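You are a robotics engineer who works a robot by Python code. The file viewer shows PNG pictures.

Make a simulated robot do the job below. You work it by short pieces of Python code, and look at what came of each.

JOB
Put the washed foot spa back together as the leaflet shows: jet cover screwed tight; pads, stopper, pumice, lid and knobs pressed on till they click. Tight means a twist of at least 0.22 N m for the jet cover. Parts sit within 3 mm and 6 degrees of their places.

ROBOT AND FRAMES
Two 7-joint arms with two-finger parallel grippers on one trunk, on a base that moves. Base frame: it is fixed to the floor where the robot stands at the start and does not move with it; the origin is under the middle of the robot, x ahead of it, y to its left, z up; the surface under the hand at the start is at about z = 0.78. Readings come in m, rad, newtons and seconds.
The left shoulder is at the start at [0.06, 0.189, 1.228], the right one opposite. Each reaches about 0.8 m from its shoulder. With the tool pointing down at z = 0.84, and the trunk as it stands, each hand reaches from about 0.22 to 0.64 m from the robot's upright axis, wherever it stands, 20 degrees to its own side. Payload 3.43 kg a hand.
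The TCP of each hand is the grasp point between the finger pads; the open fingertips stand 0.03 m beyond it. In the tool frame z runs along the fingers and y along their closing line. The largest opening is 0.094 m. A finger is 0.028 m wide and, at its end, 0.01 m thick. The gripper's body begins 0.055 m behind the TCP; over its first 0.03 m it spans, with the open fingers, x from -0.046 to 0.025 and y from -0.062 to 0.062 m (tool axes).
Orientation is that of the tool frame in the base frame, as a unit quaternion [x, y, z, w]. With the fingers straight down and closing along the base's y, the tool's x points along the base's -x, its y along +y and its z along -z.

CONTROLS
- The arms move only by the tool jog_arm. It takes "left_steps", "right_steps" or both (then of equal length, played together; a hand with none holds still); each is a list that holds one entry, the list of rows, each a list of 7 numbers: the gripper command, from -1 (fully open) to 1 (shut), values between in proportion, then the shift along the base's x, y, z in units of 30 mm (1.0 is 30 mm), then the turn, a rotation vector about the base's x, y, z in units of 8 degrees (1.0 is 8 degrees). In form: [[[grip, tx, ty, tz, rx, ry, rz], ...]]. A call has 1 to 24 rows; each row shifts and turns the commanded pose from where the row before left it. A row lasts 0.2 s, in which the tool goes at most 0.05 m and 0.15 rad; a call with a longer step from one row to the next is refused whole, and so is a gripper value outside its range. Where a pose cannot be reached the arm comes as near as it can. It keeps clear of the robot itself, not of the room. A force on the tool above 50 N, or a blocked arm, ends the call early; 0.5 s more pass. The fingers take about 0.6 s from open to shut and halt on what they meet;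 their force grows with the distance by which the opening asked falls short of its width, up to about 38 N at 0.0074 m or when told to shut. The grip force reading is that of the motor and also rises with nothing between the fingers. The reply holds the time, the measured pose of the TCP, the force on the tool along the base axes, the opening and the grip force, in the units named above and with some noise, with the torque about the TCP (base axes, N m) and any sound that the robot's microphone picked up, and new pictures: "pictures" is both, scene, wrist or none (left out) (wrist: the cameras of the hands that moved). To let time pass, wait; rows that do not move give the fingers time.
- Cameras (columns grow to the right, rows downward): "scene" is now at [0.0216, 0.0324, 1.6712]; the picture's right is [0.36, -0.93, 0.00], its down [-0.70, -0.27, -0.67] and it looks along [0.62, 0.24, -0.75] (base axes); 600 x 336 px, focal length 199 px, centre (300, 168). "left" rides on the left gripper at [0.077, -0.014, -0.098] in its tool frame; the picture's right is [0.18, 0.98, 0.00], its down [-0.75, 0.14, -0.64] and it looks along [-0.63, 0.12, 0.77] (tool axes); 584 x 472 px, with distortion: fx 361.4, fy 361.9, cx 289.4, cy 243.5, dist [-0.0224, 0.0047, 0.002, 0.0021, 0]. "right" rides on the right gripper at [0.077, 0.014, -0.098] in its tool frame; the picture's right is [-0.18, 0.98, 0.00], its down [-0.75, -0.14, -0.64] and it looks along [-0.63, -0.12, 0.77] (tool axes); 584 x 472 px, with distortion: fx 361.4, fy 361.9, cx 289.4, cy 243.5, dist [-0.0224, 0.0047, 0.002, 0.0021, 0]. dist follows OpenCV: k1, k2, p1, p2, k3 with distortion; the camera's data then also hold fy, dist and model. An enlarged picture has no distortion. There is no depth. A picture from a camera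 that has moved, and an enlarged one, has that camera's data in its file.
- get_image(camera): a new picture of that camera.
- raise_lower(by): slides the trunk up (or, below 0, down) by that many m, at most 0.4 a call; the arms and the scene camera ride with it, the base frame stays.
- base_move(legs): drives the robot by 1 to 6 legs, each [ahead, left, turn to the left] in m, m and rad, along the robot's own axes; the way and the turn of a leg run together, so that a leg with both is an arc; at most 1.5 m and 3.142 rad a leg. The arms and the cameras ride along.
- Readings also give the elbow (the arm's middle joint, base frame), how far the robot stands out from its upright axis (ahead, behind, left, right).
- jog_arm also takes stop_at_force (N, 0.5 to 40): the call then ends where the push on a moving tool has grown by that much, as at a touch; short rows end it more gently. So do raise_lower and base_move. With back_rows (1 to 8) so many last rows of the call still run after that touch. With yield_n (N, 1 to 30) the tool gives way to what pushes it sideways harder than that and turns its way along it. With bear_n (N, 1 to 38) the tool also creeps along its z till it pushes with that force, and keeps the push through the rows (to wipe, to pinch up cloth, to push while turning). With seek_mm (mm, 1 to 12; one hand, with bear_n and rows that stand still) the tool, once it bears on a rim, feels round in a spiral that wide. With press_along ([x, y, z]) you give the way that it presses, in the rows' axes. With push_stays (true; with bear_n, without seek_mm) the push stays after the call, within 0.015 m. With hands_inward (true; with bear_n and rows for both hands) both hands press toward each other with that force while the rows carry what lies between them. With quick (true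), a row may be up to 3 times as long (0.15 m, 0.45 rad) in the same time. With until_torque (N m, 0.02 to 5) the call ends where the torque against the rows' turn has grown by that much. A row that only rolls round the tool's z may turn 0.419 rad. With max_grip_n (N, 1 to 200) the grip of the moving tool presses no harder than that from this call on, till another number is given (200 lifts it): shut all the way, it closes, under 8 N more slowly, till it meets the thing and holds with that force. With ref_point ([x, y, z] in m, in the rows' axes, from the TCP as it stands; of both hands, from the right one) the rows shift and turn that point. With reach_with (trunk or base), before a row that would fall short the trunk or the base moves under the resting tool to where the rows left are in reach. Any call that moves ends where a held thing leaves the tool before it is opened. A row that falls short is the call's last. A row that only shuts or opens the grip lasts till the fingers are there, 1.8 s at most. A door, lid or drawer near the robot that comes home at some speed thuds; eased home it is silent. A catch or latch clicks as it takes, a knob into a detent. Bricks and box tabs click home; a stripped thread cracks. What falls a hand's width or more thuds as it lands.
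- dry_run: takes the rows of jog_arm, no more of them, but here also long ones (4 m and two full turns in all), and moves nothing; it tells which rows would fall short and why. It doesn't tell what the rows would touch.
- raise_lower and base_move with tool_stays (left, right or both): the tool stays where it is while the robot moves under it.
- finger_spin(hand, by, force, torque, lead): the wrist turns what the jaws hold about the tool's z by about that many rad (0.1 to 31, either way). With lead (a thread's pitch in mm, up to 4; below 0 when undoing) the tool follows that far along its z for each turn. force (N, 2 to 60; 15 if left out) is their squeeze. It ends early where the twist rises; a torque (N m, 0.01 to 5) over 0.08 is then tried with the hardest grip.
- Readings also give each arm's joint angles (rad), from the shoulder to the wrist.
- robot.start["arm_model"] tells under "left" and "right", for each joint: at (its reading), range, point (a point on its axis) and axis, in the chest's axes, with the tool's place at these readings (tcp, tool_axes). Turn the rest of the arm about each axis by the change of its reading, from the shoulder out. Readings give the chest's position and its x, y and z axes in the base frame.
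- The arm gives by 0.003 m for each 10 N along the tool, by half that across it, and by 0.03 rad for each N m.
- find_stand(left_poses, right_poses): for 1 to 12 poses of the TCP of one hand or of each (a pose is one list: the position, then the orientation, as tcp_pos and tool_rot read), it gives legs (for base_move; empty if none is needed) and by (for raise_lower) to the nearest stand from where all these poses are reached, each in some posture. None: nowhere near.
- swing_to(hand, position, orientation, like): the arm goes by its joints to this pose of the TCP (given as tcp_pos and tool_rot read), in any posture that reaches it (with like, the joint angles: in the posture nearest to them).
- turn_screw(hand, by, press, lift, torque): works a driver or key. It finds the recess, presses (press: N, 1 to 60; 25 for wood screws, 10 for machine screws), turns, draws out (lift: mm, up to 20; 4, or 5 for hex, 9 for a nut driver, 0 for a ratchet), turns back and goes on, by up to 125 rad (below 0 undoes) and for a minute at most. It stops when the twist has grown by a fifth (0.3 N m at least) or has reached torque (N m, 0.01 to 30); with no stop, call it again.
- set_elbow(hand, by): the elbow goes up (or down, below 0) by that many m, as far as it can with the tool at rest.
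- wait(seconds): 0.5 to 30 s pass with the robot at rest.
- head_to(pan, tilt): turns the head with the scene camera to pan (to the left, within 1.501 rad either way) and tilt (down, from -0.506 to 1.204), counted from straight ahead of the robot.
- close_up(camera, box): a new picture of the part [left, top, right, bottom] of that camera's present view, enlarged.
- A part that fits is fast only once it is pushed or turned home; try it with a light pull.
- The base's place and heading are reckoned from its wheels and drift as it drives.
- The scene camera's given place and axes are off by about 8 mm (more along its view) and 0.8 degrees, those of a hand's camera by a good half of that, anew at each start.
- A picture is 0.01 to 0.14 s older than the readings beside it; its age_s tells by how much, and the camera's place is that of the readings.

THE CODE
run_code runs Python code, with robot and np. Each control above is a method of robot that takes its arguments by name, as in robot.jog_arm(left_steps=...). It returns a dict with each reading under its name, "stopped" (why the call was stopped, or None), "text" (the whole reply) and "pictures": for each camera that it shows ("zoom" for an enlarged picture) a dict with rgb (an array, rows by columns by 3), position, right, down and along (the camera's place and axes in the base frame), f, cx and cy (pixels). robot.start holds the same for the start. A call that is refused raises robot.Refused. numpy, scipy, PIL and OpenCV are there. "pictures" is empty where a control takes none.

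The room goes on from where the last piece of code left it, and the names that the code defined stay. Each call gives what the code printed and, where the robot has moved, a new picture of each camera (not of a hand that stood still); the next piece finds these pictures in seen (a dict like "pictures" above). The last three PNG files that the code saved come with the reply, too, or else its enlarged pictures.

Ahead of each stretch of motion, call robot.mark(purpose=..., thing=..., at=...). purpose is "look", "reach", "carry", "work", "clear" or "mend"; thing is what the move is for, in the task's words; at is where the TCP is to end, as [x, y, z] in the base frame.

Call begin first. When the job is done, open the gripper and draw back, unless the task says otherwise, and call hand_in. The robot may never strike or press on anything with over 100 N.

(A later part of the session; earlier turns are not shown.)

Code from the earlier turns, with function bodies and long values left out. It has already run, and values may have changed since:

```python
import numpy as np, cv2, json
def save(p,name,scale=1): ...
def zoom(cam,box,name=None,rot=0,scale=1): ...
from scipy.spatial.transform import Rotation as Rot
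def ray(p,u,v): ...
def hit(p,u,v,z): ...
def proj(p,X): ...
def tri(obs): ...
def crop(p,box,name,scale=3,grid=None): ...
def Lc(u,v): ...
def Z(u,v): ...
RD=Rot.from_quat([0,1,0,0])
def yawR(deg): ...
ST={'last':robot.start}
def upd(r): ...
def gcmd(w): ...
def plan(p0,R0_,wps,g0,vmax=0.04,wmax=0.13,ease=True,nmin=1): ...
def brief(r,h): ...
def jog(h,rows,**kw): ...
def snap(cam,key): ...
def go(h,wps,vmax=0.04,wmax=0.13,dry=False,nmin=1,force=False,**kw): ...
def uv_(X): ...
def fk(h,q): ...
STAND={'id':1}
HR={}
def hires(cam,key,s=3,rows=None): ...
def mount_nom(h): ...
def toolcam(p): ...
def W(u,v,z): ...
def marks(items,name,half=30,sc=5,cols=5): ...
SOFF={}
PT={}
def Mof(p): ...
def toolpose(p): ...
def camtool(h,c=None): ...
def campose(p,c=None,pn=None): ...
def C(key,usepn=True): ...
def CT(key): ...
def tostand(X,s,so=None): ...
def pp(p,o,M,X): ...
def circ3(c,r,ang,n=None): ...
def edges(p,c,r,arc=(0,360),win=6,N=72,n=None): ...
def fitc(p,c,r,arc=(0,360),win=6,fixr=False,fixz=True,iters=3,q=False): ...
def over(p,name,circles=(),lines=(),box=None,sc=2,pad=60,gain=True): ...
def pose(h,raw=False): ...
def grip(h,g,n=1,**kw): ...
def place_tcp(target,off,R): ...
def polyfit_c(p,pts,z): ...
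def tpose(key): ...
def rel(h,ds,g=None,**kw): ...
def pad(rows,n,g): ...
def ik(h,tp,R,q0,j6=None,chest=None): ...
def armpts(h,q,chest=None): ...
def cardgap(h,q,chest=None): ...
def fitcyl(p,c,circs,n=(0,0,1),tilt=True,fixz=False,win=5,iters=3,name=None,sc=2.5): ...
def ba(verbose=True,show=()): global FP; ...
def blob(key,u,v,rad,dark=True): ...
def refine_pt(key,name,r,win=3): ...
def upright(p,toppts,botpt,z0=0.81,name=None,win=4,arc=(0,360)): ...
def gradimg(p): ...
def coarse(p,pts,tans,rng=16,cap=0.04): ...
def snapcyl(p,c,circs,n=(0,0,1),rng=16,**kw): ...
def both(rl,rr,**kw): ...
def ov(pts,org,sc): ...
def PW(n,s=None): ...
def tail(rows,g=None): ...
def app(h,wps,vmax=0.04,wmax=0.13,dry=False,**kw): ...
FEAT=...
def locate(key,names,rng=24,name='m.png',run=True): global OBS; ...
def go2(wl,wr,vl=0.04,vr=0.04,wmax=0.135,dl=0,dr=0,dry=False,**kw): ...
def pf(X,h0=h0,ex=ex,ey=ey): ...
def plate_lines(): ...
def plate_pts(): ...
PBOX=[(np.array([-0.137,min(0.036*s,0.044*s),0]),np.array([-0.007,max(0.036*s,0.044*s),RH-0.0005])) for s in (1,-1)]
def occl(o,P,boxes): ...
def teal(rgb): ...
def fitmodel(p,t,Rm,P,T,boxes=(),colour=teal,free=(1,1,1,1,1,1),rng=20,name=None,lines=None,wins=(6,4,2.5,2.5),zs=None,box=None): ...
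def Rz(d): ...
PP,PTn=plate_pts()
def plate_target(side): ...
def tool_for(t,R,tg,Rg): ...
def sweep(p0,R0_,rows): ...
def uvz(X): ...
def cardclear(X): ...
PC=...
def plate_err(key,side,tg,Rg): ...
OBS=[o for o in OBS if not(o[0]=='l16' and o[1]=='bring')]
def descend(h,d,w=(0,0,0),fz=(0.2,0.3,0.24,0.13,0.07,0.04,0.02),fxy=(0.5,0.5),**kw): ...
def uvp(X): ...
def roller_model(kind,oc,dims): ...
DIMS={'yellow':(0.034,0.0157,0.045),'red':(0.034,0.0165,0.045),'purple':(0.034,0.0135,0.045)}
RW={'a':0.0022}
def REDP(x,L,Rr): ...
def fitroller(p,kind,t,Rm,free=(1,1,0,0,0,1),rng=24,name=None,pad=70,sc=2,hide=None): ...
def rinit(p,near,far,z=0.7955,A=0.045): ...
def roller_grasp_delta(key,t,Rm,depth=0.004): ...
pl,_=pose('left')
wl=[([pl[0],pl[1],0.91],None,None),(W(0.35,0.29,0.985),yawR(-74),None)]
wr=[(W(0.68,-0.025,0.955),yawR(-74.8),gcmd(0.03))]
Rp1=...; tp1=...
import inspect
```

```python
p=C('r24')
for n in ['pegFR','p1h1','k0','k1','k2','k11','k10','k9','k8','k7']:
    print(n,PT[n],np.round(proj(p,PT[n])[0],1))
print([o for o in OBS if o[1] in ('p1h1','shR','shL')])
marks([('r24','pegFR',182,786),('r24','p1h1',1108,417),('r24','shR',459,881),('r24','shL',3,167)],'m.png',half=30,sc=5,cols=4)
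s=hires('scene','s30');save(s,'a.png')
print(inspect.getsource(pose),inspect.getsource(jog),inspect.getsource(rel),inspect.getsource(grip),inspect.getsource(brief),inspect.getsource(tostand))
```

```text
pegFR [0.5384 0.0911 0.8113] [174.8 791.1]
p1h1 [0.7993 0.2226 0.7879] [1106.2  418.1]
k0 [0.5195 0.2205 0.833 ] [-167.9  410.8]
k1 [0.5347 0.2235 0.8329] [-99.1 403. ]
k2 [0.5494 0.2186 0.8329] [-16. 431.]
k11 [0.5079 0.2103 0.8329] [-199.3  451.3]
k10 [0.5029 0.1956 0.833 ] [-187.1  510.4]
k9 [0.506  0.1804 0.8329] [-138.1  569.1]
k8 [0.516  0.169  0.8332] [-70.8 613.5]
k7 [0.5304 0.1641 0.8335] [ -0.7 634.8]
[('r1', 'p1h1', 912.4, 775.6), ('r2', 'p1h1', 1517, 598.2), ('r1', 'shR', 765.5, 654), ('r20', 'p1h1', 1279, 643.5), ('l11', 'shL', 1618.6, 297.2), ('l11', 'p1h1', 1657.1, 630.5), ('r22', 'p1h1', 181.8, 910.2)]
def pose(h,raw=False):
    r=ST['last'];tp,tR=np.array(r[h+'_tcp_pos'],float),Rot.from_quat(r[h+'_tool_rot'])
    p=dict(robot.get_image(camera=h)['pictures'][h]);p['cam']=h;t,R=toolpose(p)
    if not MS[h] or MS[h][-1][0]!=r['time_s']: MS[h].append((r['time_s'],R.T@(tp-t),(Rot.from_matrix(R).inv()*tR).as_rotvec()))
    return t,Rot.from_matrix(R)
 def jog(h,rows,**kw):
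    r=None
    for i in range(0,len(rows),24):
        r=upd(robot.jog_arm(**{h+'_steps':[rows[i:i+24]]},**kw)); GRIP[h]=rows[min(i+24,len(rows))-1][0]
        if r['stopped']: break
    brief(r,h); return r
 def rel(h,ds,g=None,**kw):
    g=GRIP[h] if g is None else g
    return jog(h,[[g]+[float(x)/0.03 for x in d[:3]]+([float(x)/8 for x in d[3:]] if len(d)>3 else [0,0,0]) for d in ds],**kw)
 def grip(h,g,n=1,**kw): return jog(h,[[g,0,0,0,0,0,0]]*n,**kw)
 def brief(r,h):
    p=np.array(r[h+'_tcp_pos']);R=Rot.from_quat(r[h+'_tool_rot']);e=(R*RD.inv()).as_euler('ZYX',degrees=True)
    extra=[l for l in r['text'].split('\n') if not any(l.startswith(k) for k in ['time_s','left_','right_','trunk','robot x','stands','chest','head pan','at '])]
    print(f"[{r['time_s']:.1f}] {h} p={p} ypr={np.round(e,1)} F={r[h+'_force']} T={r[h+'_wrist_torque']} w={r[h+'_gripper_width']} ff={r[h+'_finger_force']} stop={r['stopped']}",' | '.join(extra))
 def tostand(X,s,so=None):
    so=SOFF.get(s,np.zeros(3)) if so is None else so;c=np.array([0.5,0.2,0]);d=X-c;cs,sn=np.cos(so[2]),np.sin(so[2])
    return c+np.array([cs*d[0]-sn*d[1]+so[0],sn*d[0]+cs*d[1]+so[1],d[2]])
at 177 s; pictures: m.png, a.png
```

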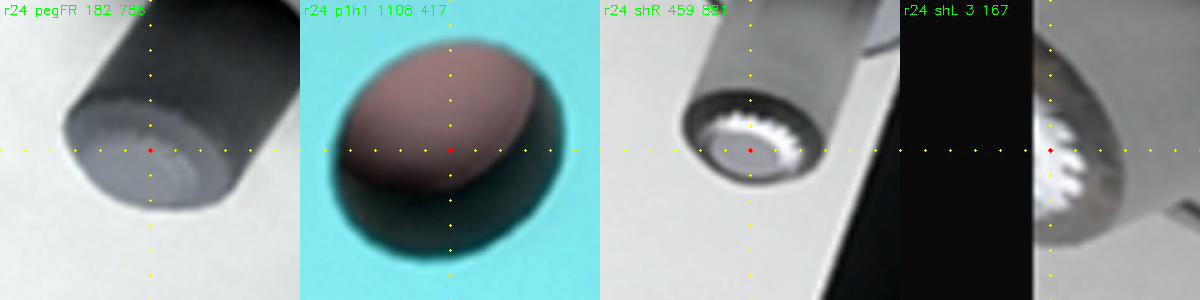

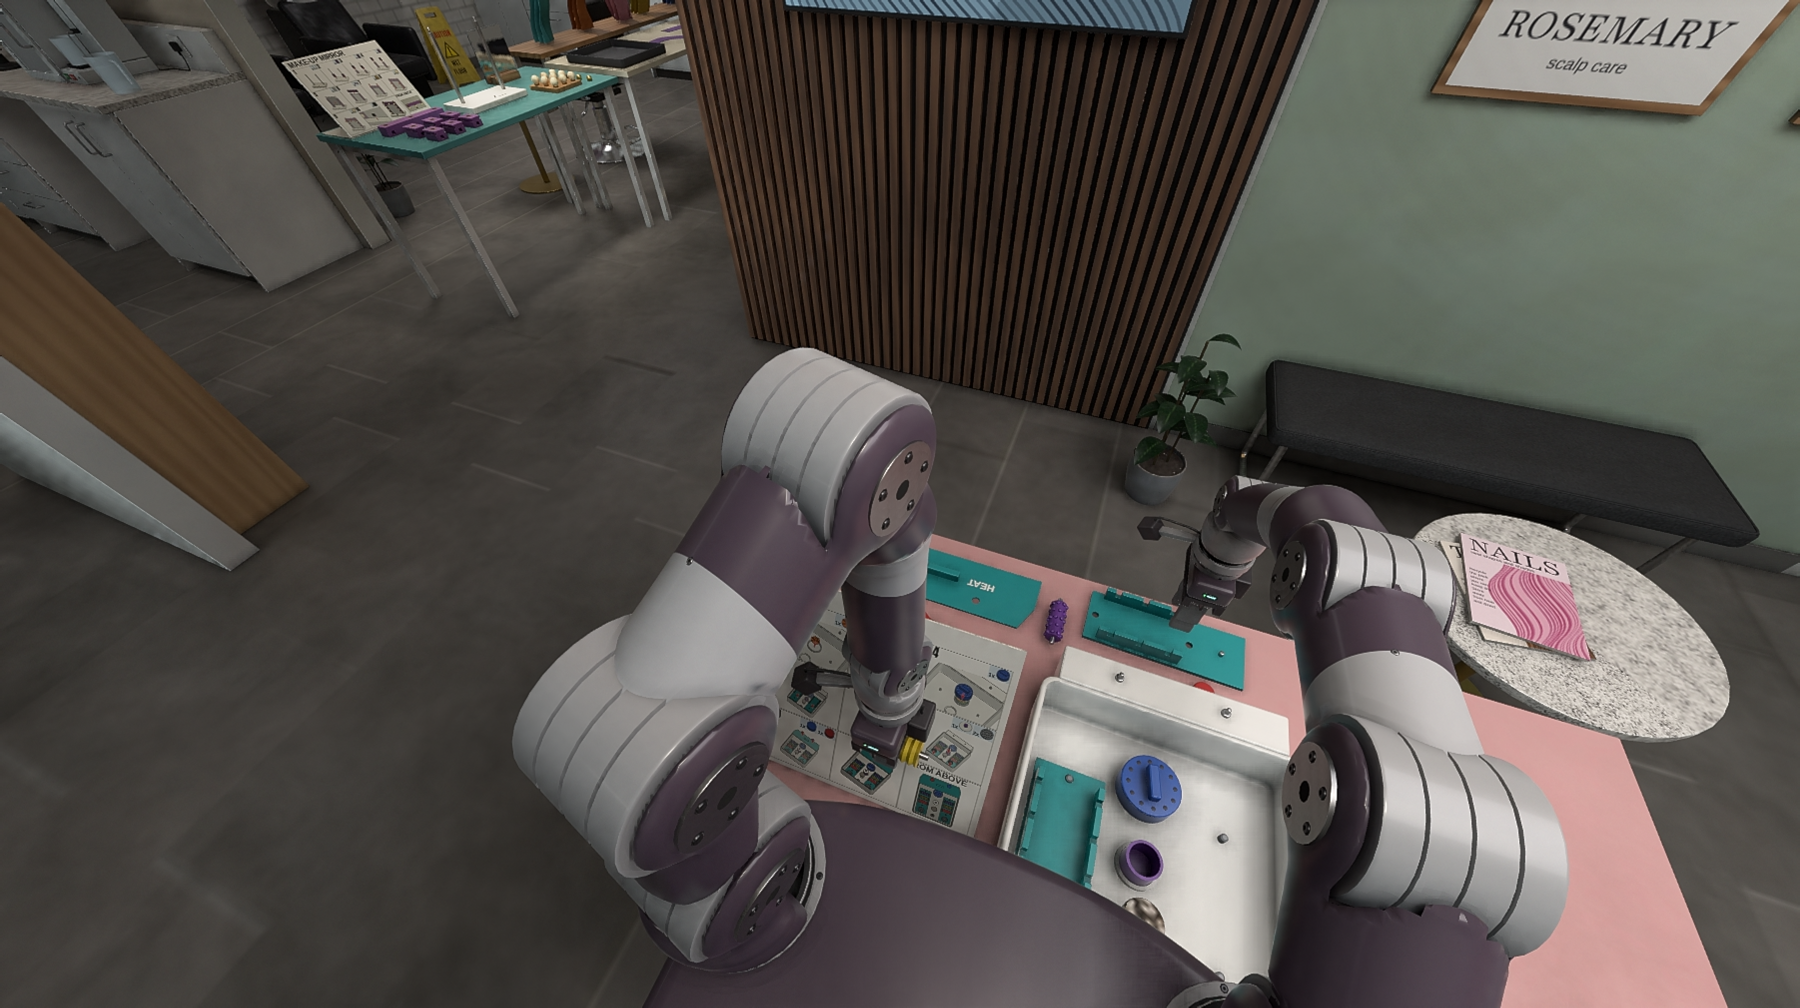

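```python
k7=blob('r24',12,633,11) if False else (11.5,633.5)
OBS+=[('r24','pegFR',180.5,789.5),('r24','p1h1',1107.6,417.0),('r24','shR',459.7,882.3),('r24','k7',11.5,633.5)]
ba(show=('shR','pegFR','p1h1'))
print('shR',uvp(PW('shR')))
tp1,Rp1=fitmodel(C('r24'),tp1,Rp1,PP,PTn,PBOX,free=(1,1,0,0,0,1),rng=8,name='a.png')
G=tp1+Rp1@np.array([-0.0947,0.040,0.033]);yw=np.degrees(np.arctan2(Rp1[1,0],Rp1[0,0]))-180
print(G,uvp(G),yw,pose('right')[0])
app('right',[(G+[0,0,0.035],yawR(yw),gcmd(0.026))],dry=True)
Rt=yawR(yw).as_matrix();tg_=Rt.T@(tp1-G);Rg_=Rt.T@Rp1
tT,RT=plate_target('R');Tp,Rt2=tool_for(tT,RT,tg_,Rg_);print(Tp,uvp(Tp),(Rot.from_matrix(Rt2)*RD.inv()).as_euler('ZYX',degrees=True))
print(ST['last']['right_joint_angles'] if 'right_joint_angles' in ST['last'] else [k for k in ST['last']])
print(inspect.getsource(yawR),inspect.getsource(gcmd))
```

```text
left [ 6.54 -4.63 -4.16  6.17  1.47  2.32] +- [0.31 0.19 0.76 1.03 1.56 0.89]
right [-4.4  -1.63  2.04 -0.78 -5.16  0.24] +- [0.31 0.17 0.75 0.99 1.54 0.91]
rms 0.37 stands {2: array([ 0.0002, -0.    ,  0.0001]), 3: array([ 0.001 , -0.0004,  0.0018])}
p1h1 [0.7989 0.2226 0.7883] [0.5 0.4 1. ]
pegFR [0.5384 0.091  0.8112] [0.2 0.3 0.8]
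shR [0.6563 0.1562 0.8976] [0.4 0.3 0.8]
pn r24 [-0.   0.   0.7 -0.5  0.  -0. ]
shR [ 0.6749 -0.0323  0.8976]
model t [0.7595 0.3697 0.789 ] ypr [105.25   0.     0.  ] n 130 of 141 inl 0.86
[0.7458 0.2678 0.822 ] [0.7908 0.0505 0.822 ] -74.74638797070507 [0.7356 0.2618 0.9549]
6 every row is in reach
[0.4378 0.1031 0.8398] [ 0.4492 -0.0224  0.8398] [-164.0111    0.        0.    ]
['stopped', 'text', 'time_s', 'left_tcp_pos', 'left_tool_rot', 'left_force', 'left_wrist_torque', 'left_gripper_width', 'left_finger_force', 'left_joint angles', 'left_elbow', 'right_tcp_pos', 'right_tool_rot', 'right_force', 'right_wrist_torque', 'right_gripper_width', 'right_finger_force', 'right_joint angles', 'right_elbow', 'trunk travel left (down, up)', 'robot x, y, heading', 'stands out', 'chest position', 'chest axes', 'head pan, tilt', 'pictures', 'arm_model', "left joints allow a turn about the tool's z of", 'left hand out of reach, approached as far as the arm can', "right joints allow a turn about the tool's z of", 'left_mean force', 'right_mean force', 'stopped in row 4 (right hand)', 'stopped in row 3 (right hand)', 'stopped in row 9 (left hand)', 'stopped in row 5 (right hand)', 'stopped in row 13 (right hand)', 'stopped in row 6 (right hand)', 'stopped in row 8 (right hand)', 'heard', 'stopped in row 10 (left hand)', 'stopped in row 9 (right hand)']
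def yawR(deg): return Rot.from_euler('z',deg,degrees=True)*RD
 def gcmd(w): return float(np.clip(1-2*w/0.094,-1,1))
at 177 s; pictures: scene, a.png
```

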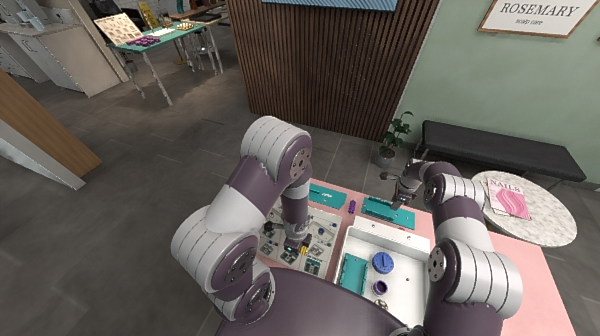

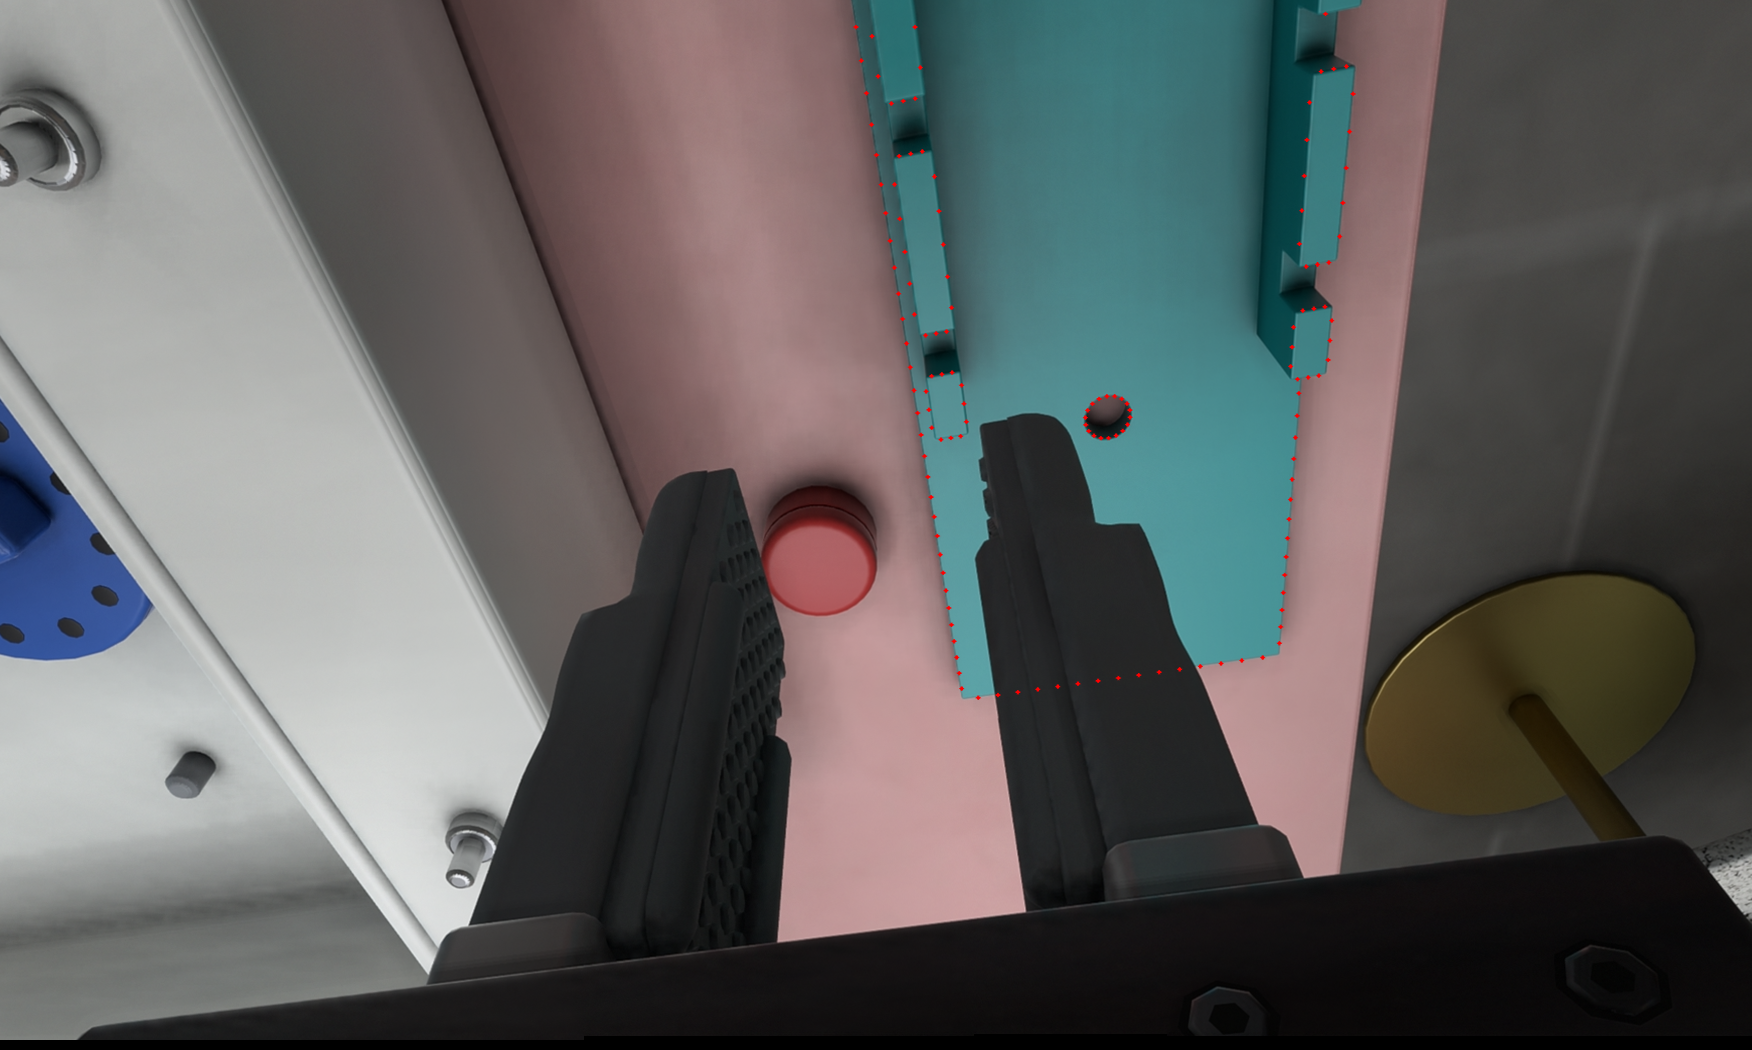

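```python
robot.mark(purpose='reach',thing='second foot plate',at=list(map(float,G)))
r=app('right',[(G+[0,0,0.05],yawR(yw),gcmd(0.026)),(G+[0,0,0.0005],yawR(yw),gcmd(0.026))],vmax=0.035)
hires('right','r25')
tp,R=tpose('r25');print(tp-G)
tg1,Rg1=fitmodel(CT('r25'),R.T@(tp1-tp),R.T@Rp1,PP,PTn,PBOX,free=(1,1,1,0,0,1),rng=16,name='a.png')
print('rail in tool',tg1+Rg1@np.array([-0.0947,0.04,0]))
```

```text
[178.4] right p=[0.7436 0.2691 0.8215] ypr=[-74.5  -0.1  -0.3] F=[0.3, 0.5, -1.4] T=[0.02, -0.02, -0.01] w=0.0266 ff=0.1 stop=None right joints allow a turn about the tool's z of: [1.396, -4.538]
[-0.0006  0.0021 -0.0002]
model t [0.0944 0.0414 0.0334] ypr [  0.33  -0.01 179.73] n 72 of 111 inl 0.85
rail in tool [-0.0001  0.0009  0.0336]
at 178 s; pictures: scene, right, a.png
```

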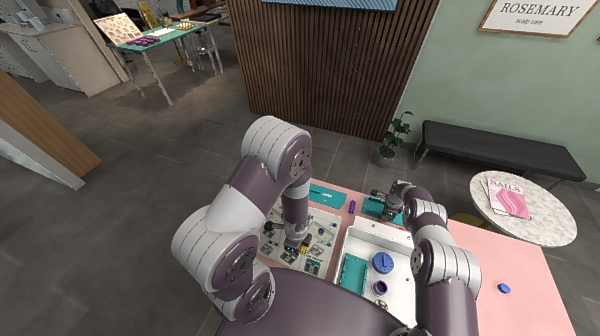

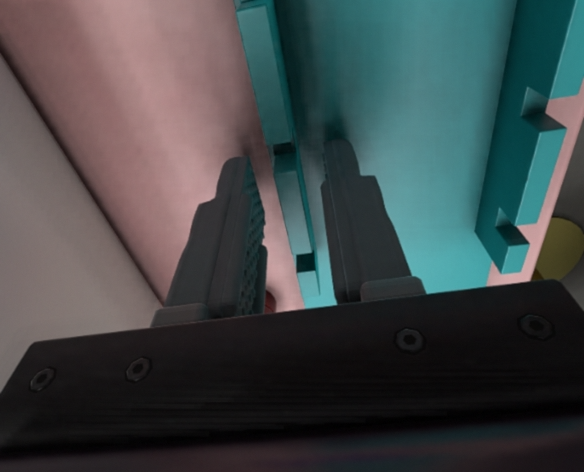

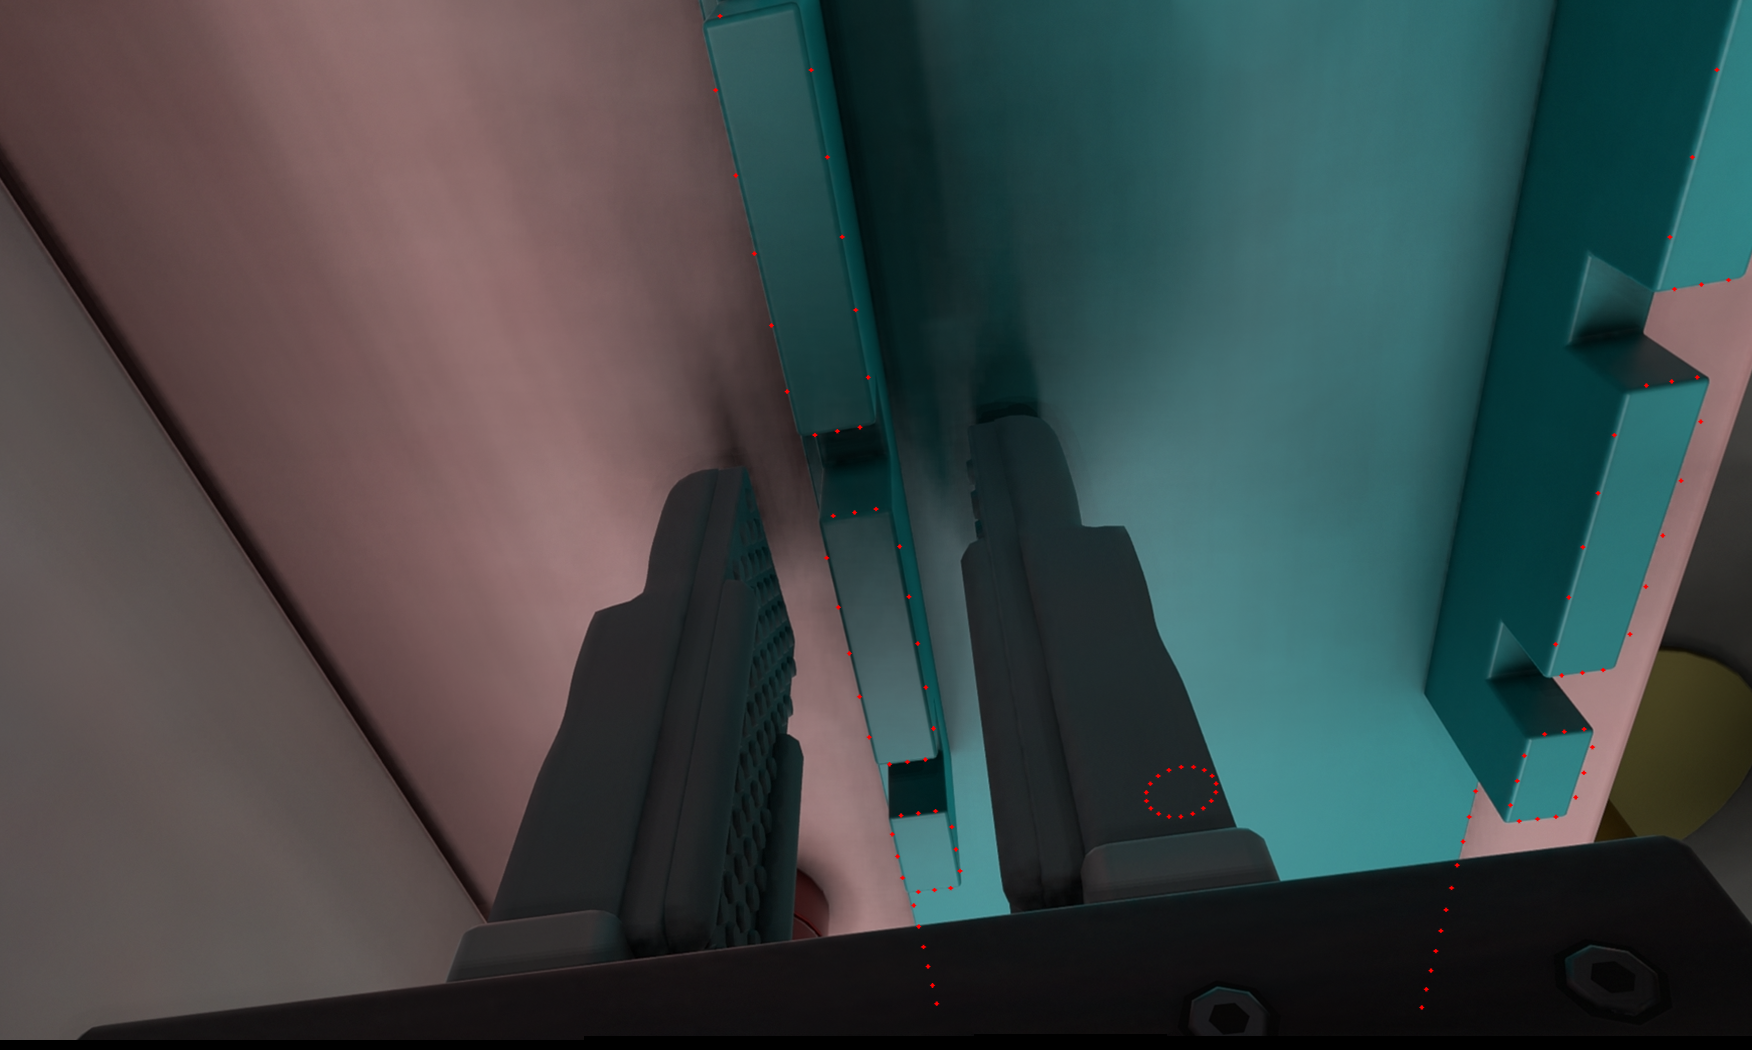

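```python
robot.mark(purpose='carry',thing='second foot plate',at=list(map(float,Tp)))
r=grip('right',1.0)
hires('right','r26')
tg1,Rg1=fitmodel(CT('r26'),tg1,Rg1,PP,PTn,PBOX,free=(1,1,1,1,1,1),rng=12,name='a.png')
tT,RT=plate_target('R');Tp,Rt2=tool_for(tT,RT,tg1,Rg1);print(Tp,uvp(Tp),(Rot.from_matrix(Rt2)*RD.inv()).as_euler('ZYX',degrees=True))
p0,R0_=pose('right')
Rt=Rot.from_matrix(Rt2)
wps=[(p0+[0,0,0.10],R0_,1.0),(W(0.775,0.048,0.958),yawR(-82),1.0),(W(0.60,0.0,0.962),yawR(-135),1.0),(W(0.475,-0.018,0.958),Rt,1.0),(Tp+[0,0,0.10],Rt,1.0),(Tp+[0,0,0.022],Rt,1.0)]
app('right',wps,dry=True)
rows=tail(plan(p0,R0_,wps,1.0))
for p_,R_ in sweep(p0,R0_,rows):
    X=p_+R_.apply(tg1+PC@Rg1.T);Y=uvz(X)
    print(np.round(Y.min(0),3),np.round(Y.max(0),3),'%.3f'%cardclear(X))
```

```text
[179.4] right p=[0.7431 0.2688 0.8217] ypr=[-74.6   0.1  -0.2] F=[0.1, 0.8, 0.5] T=[0.03, 0.07, -0.01] w=0.0075 ff=38.2 stop=None right joints allow a turn about the tool's z of: [1.396, -4.538]
model t [0.0946 0.0403 0.0341] ypr [   0.12   -0.3  -180.  ] n 71 of 111 inl 0.80
[0.4376 0.1031 0.8404] [ 0.449  -0.0223  0.8404] [-163.888     0.2989    0.0053]
21 every row is in reach
[ 0.782 -0.092  0.803] [0.88 0.16 0.84] 0.287
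[ 0.782 -0.092  0.841] [0.88  0.16  0.878] 0.268
[ 0.782 -0.092  0.879] [0.88  0.16  0.916] 0.249
[ 0.749 -0.105  0.914] [0.877 0.156 0.951] 0.233
[ 0.709 -0.118  0.916] [0.865 0.148 0.954] 0.227
[ 0.669 -0.129  0.917] [0.851 0.138 0.954] 0.222
[ 0.63  -0.138  0.917] [0.835 0.127 0.955] 0.219
[ 0.592 -0.144  0.918] [0.817 0.114 0.955] 0.217
[ 0.555 -0.147  0.918] [0.796 0.099 0.956] 0.217
[ 0.52  -0.148  0.919] [0.774 0.084 0.956] 0.218
[ 0.487 -0.147  0.92 ] [0.749 0.067 0.957] 0.221
[ 0.452 -0.142  0.919] [0.719 0.05  0.957] 0.224
[ 0.416 -0.134  0.919] [0.683 0.034 0.955] 0.227
[ 0.381 -0.124  0.918] [0.645 0.016 0.954] 0.233
[ 0.349 -0.112  0.917] [ 0.605 -0.001  0.953] 0.242
[ 0.318 -0.108  0.907] [ 0.568 -0.013  0.943] 0.250
[ 0.307 -0.11   0.874] [ 0.557 -0.015  0.91 ] 0.252
[ 0.307 -0.11   0.836] [ 0.557 -0.015  0.872] 0.252
[ 0.307 -0.11   0.828] [ 0.557 -0.015  0.864] 0.252
[ 0.307 -0.11   0.824] [ 0.557 -0.015  0.86 ] 0.252
[ 0.307 -0.11   0.821] [ 0.557 -0.015  0.857] 0.252
at 179 s; pictures: scene, right, a.png
```

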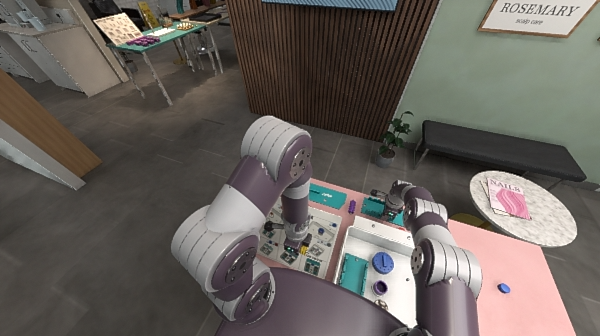

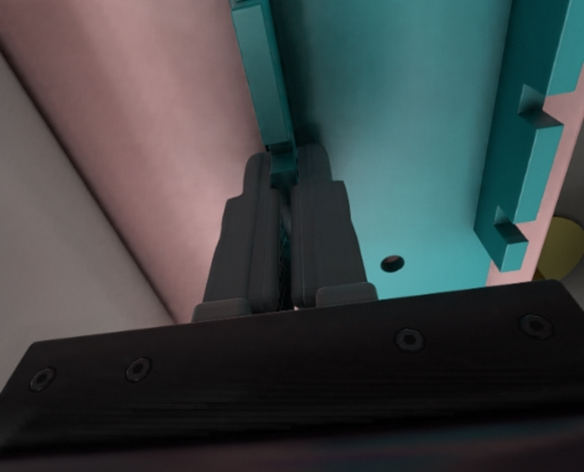

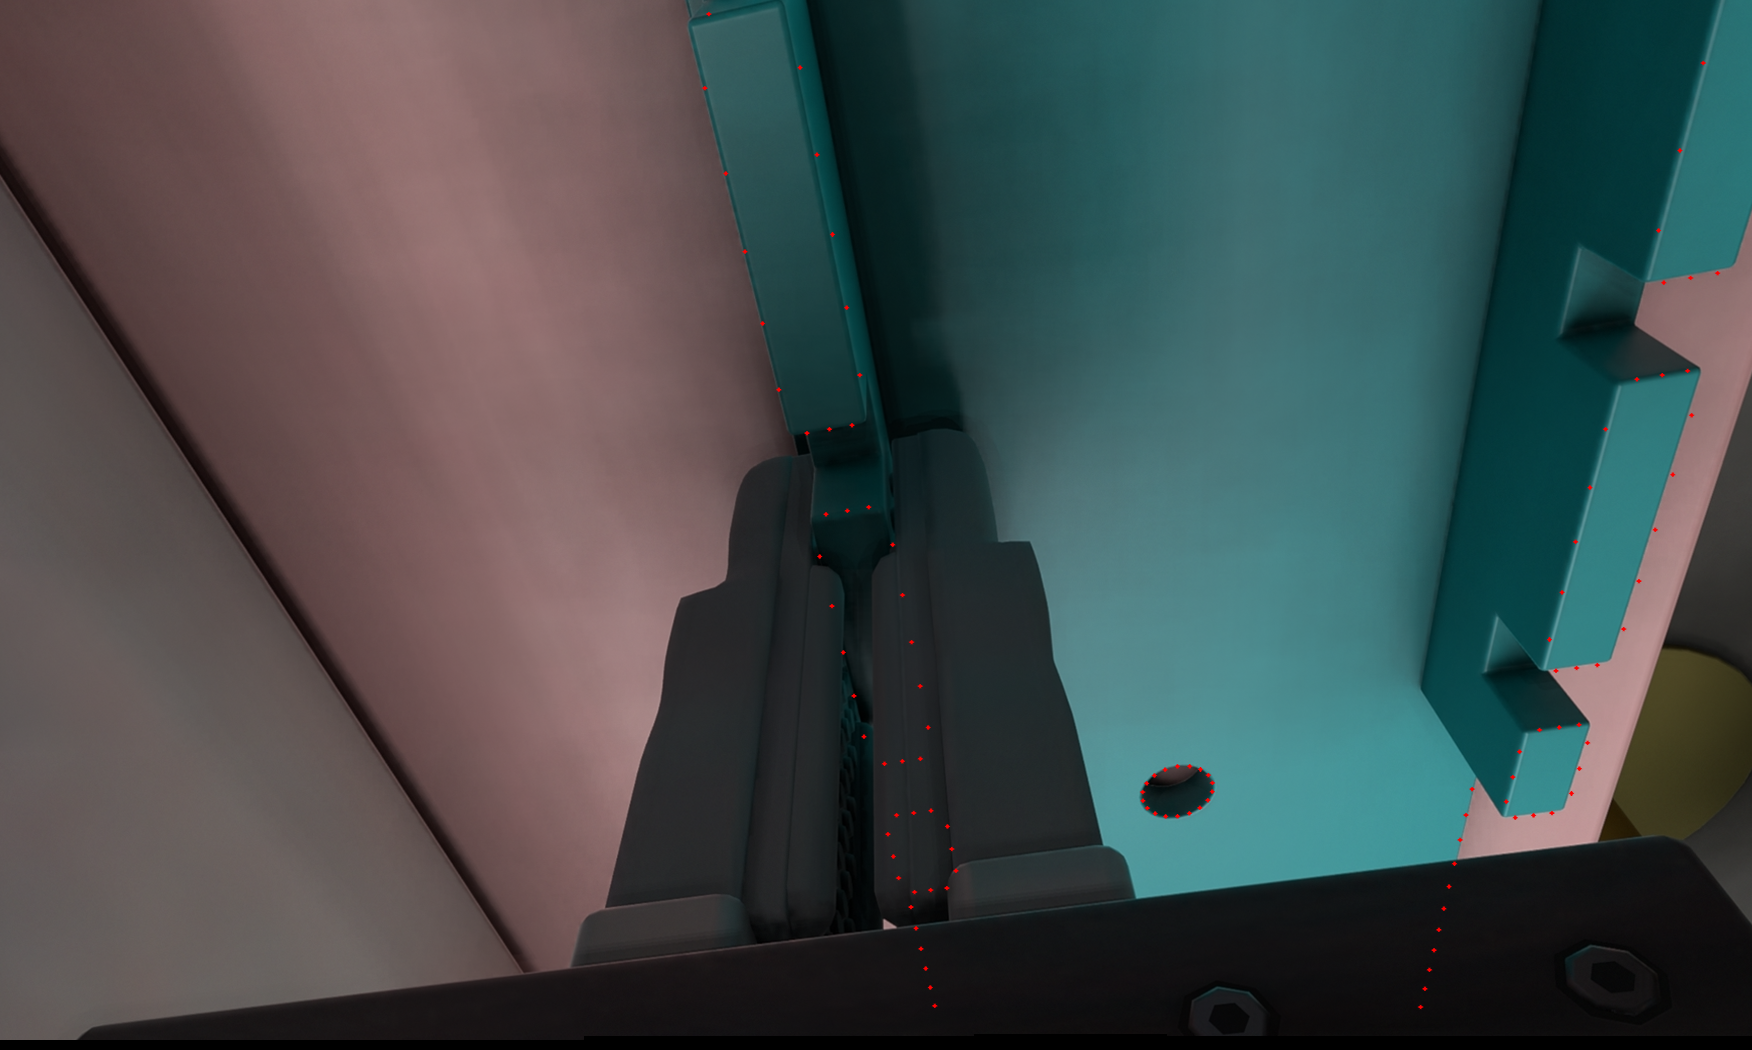

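```python
wps[0]=(p0+[0,0,0.105],R0_,1.0);wps[1]=(W(0.782,0.049,0.962),yawR(-80),1.0);wps[2]=(W(0.60,0.0,0.966),yawR(-135),1.0);wps[3]=(W(0.468,-0.02,0.96),Rt,1.0);wps[-1]=(Tp+[0,0,0.019],Rt,1.0)
r=app('right',wps)
hires('right','r27')
tg1,Rg1=fitmodel(CT('r27'),tg1,Rg1,PP,PTn,PBOX,free=(1,1,1,1,1,1),rng=12,name='a.png')
for n in FEAT: 
    if n in PT: print(n,np.round(proj(C('r27'),PW(n))[0]))
```

```text
[183.9] right p=[0.4369 0.1014 0.8601] ypr=[-163.7    0.1   -0.1] F=[-0.2, -0.3, -1.1] T=[0.05, 0.02, -0.03] w=0.0075 ff=38.6 stop=None right joints allow a turn about the tool's z of: [2.967, -5.76]
model t [0.0947 0.0399 0.0343] ypr [  -0.04   -0.39 -179.98] n 75 of 111 inl 0.79
drain [700. 993.]
btop [341. 504.]
bring [433. 391.]
pegFL [-746.  -62.]
pegFR [1131. -580.]
pegNL [122. 878.]
pegNR [1152.  740.]
k0 [-580. -536.]
k1 [-805. -893.]
k2 [ -939. -1322.]
k7 [ 161. -654.]
k8 [ 153. -374.]
k9 [  51. -224.]
k10 [-121. -200.]
k11 [-338. -303.]
at 184 s; pictures: scene, right, a.png
```

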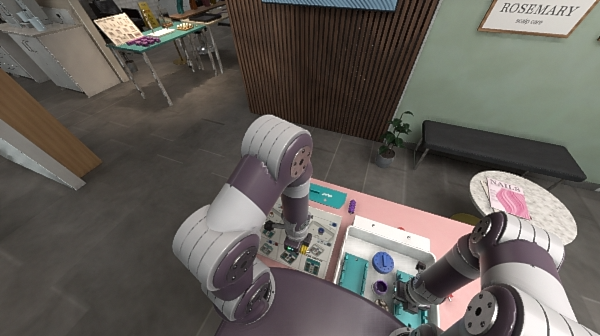

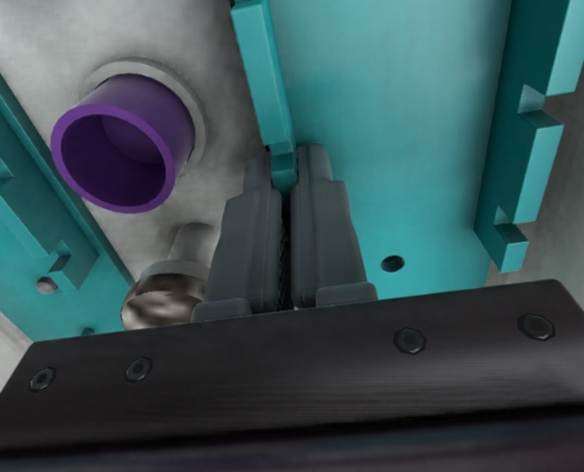

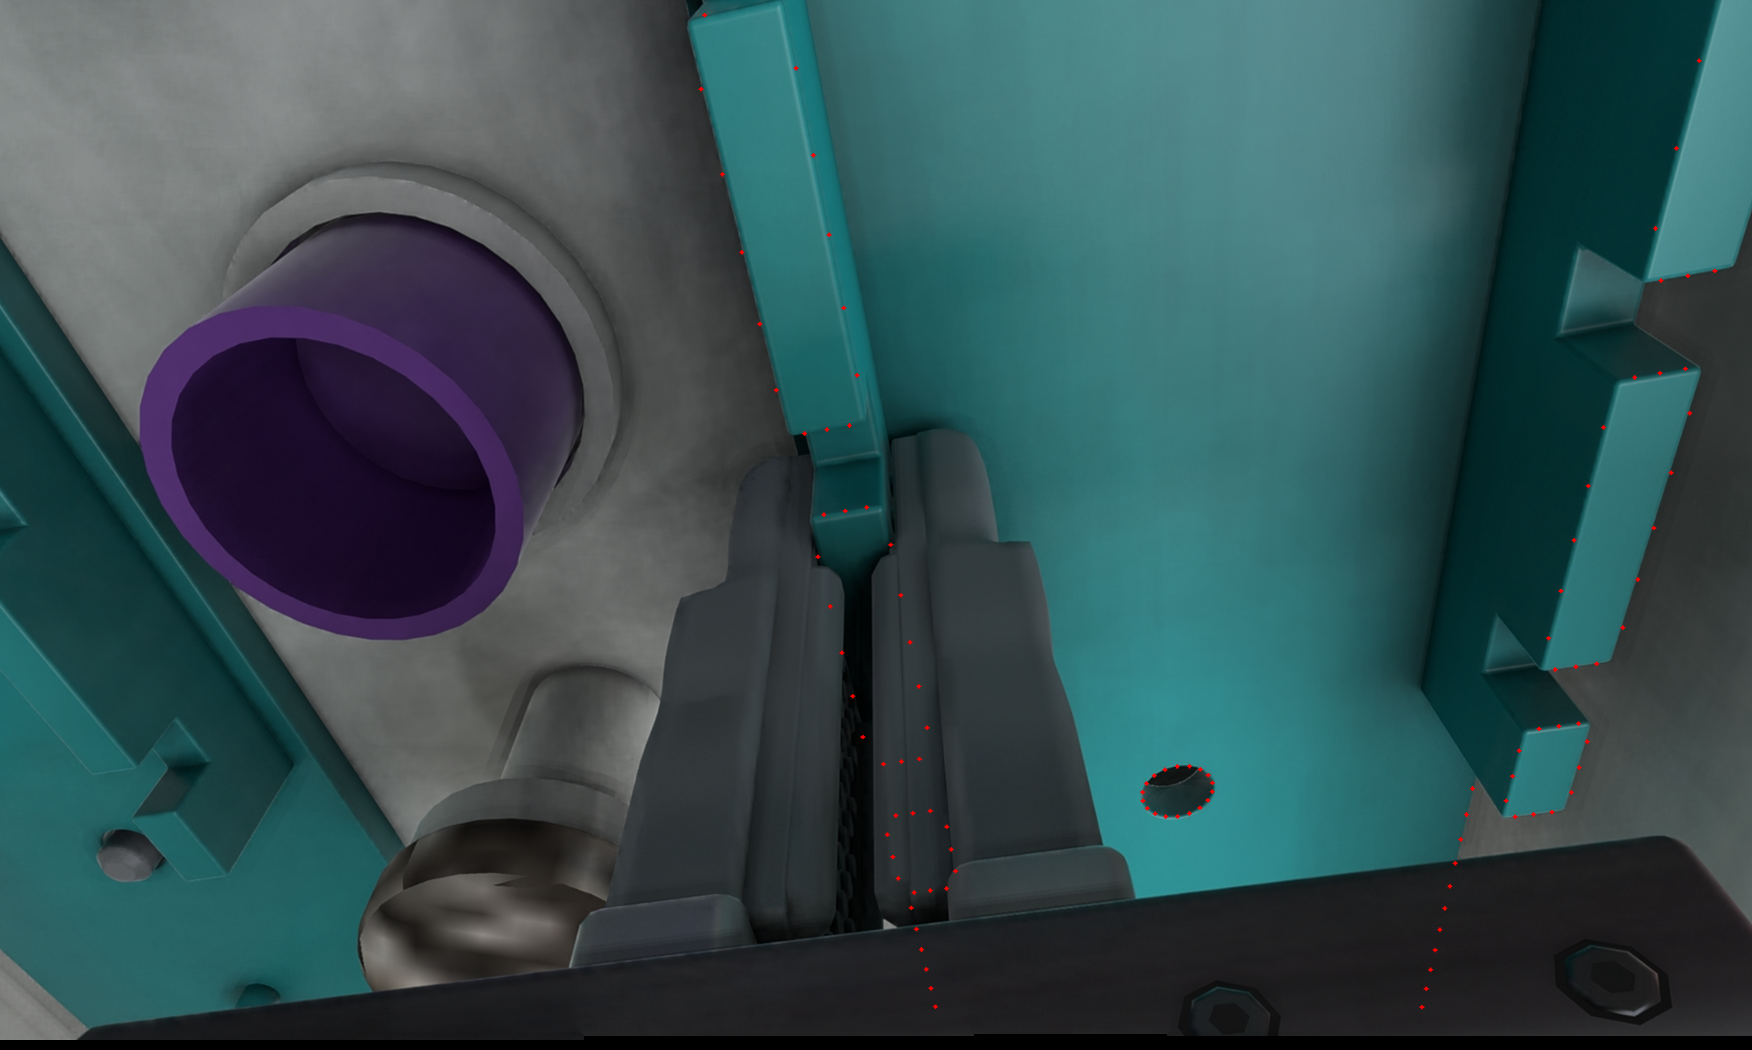

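```python
print(FEAT['btop'],FEAT['bring'],FEAT['pegNL'])
locate('r27',['btop','pegNL'],rng=36,name='a.png',run=False)
marks([o for o in OBS if o[0]=='r27'],'m.png',half=40,sc=5,cols=3)
ba()
d,w=plate_err('r27','R',tg1,Rg1)
```

```text
[(0.022, 0, (0, 360)), (0.0187, 0, (0, 360))] [(0.0269, 0, (-10, 130))] [(0.0029, 0, (0, 360)), (0.005, -0.002, (0, 360))]
btop [338.9 488.2] shift [ -1.8 -16.1] score 0.039
pegNL [118.4 871.7] shift [-4.  -6.7] score 0.038
a.png box [0, 0, 1752, 1000] sc 0.86
left [ 6.44 -4.64 -4.03  6.08  1.47  2.18] +- [0.31 0.19 0.75 1.02 1.55 0.88]
right [-4.53 -1.68  2.13 -1.   -4.76 -0.04] +- [0.29 0.17 0.75 0.97 1.47 0.89]
rms 0.36 stands {2: array([0.0001, 0.    , 0.0005]), 3: array([ 0.002 , -0.0003,  0.0017])}
pn r27 [-0.6  0.   0.3 -0.  -0.   0.2]
shift [ 0.0009  0.0009 -0.019 ] turn [-0.03 -0.28 -0.39]
 hole F peg-hole [ 0.0007  0.0001 -0.0061]
 hole N peg-hole [ 0.0011  0.0013 -0.006 ]
at 184 s; pictures: a.png, m.png
```

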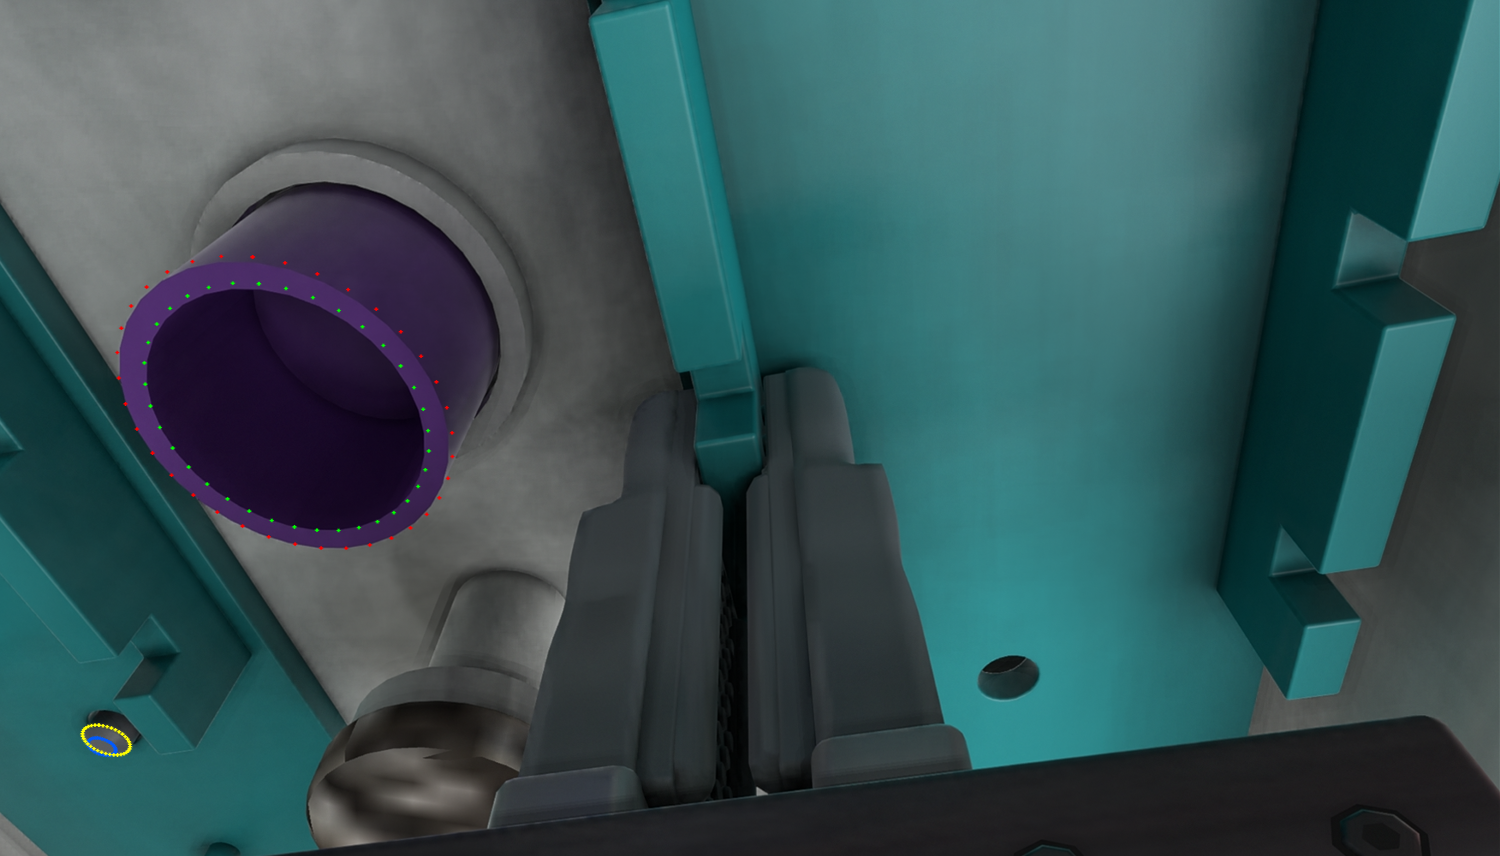

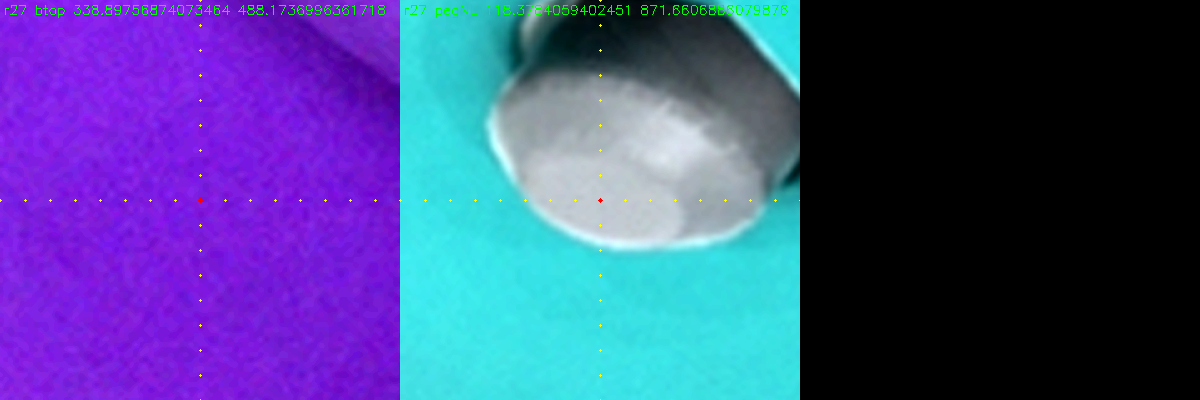

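```python
p=C('r27');X=hit(p,338.9,488.2,PW('btop')[2])
c,rr=fitc(p,X+[0,0,0],0.0217,win=7);c2,rr2=fitc(p,c,0.0183,win=6)
uv=proj(p,(c+c2)/2)[0]
OBS=[o for o in OBS if not(o[0]=='r27' and o[1]=='btop')]+[('r27','btop',float(uv[0]),float(uv[1]))]
ba()
d,w=plate_err('r27','R',tg1,Rg1)
assert np.abs(d[:2]).max()<0.003
r=rel('right',[[d[0],d[1],-0.002,w[0],w[1]*0.7,w[2]]])
r=rel('right',[[0,0,-0.003]]*4+[[0,0,-0.002]]*4,stop_at_force=9)
hires('right','r28');print(tpose('r28')[0],Tp)
t_,R_=fitmodel(CT('r28'),tg1,Rg1,PP,PTn,PBOX,free=(1,1,1,1,1,1),rng=12,name='a.png')
```

```text
circle [0.4433 0.1672 0.8383] r 0.0217 n 72 inl 1.00 px [337.4 490.6]
circle [0.4433 0.1672 0.8383] r 0.0183 n 72 inl 1.00 px [337.4 490.6]
left [ 6.47 -4.64 -4.06  6.13  1.46  2.22] +- [0.31 0.19 0.75 1.02 1.55 0.88]
right [-4.49 -1.67  2.11 -1.01 -4.92  0.03] +- [0.29 0.17 0.75 0.97 1.47 0.89]
rms 0.36 stands {2: array([0.0001, 0.    , 0.0003]), 3: array([ 0.0019, -0.0002,  0.0015])}
pn r27 [-0.5 -0.   0.3  0.   0.1  0.2]
shift [ 0.0006  0.0011 -0.019 ] turn [-0.04 -0.29 -0.41]
 hole F peg-hole [ 0.0005  0.0002 -0.0061]
 hole N peg-hole [ 0.0008  0.0015 -0.0061]
[185.1] right p=[0.4373 0.1039 0.8571] ypr=[-164.3    0.3    0.3] F=[0.5, 0.1, -1.2] T=[0.09, 0.02, 0.0] w=0.0075 ff=38.3 stop=None right joints allow a turn about the tool's z of: [1.047, -5.76]
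[187.1] right p=[0.4376 0.1051 0.839 ] ypr=[-164.     0.1    0.2] F=[0.2, 2.2, 6.1] T=[0.34, -0.15, 0.09] w=0.0075 ff=38.3 stop=None right joints allow a turn about the tool's z of: [0.524, -5.934]
[0.439  0.1047 0.839 ] [0.4376 0.1031 0.8404]
model t [0.0949 0.0396 0.034 ] ypr [  -0.11   -0.3  -179.99] n 67 of 111 inl 0.75
at 187 s; pictures: scene, right, a.png
```

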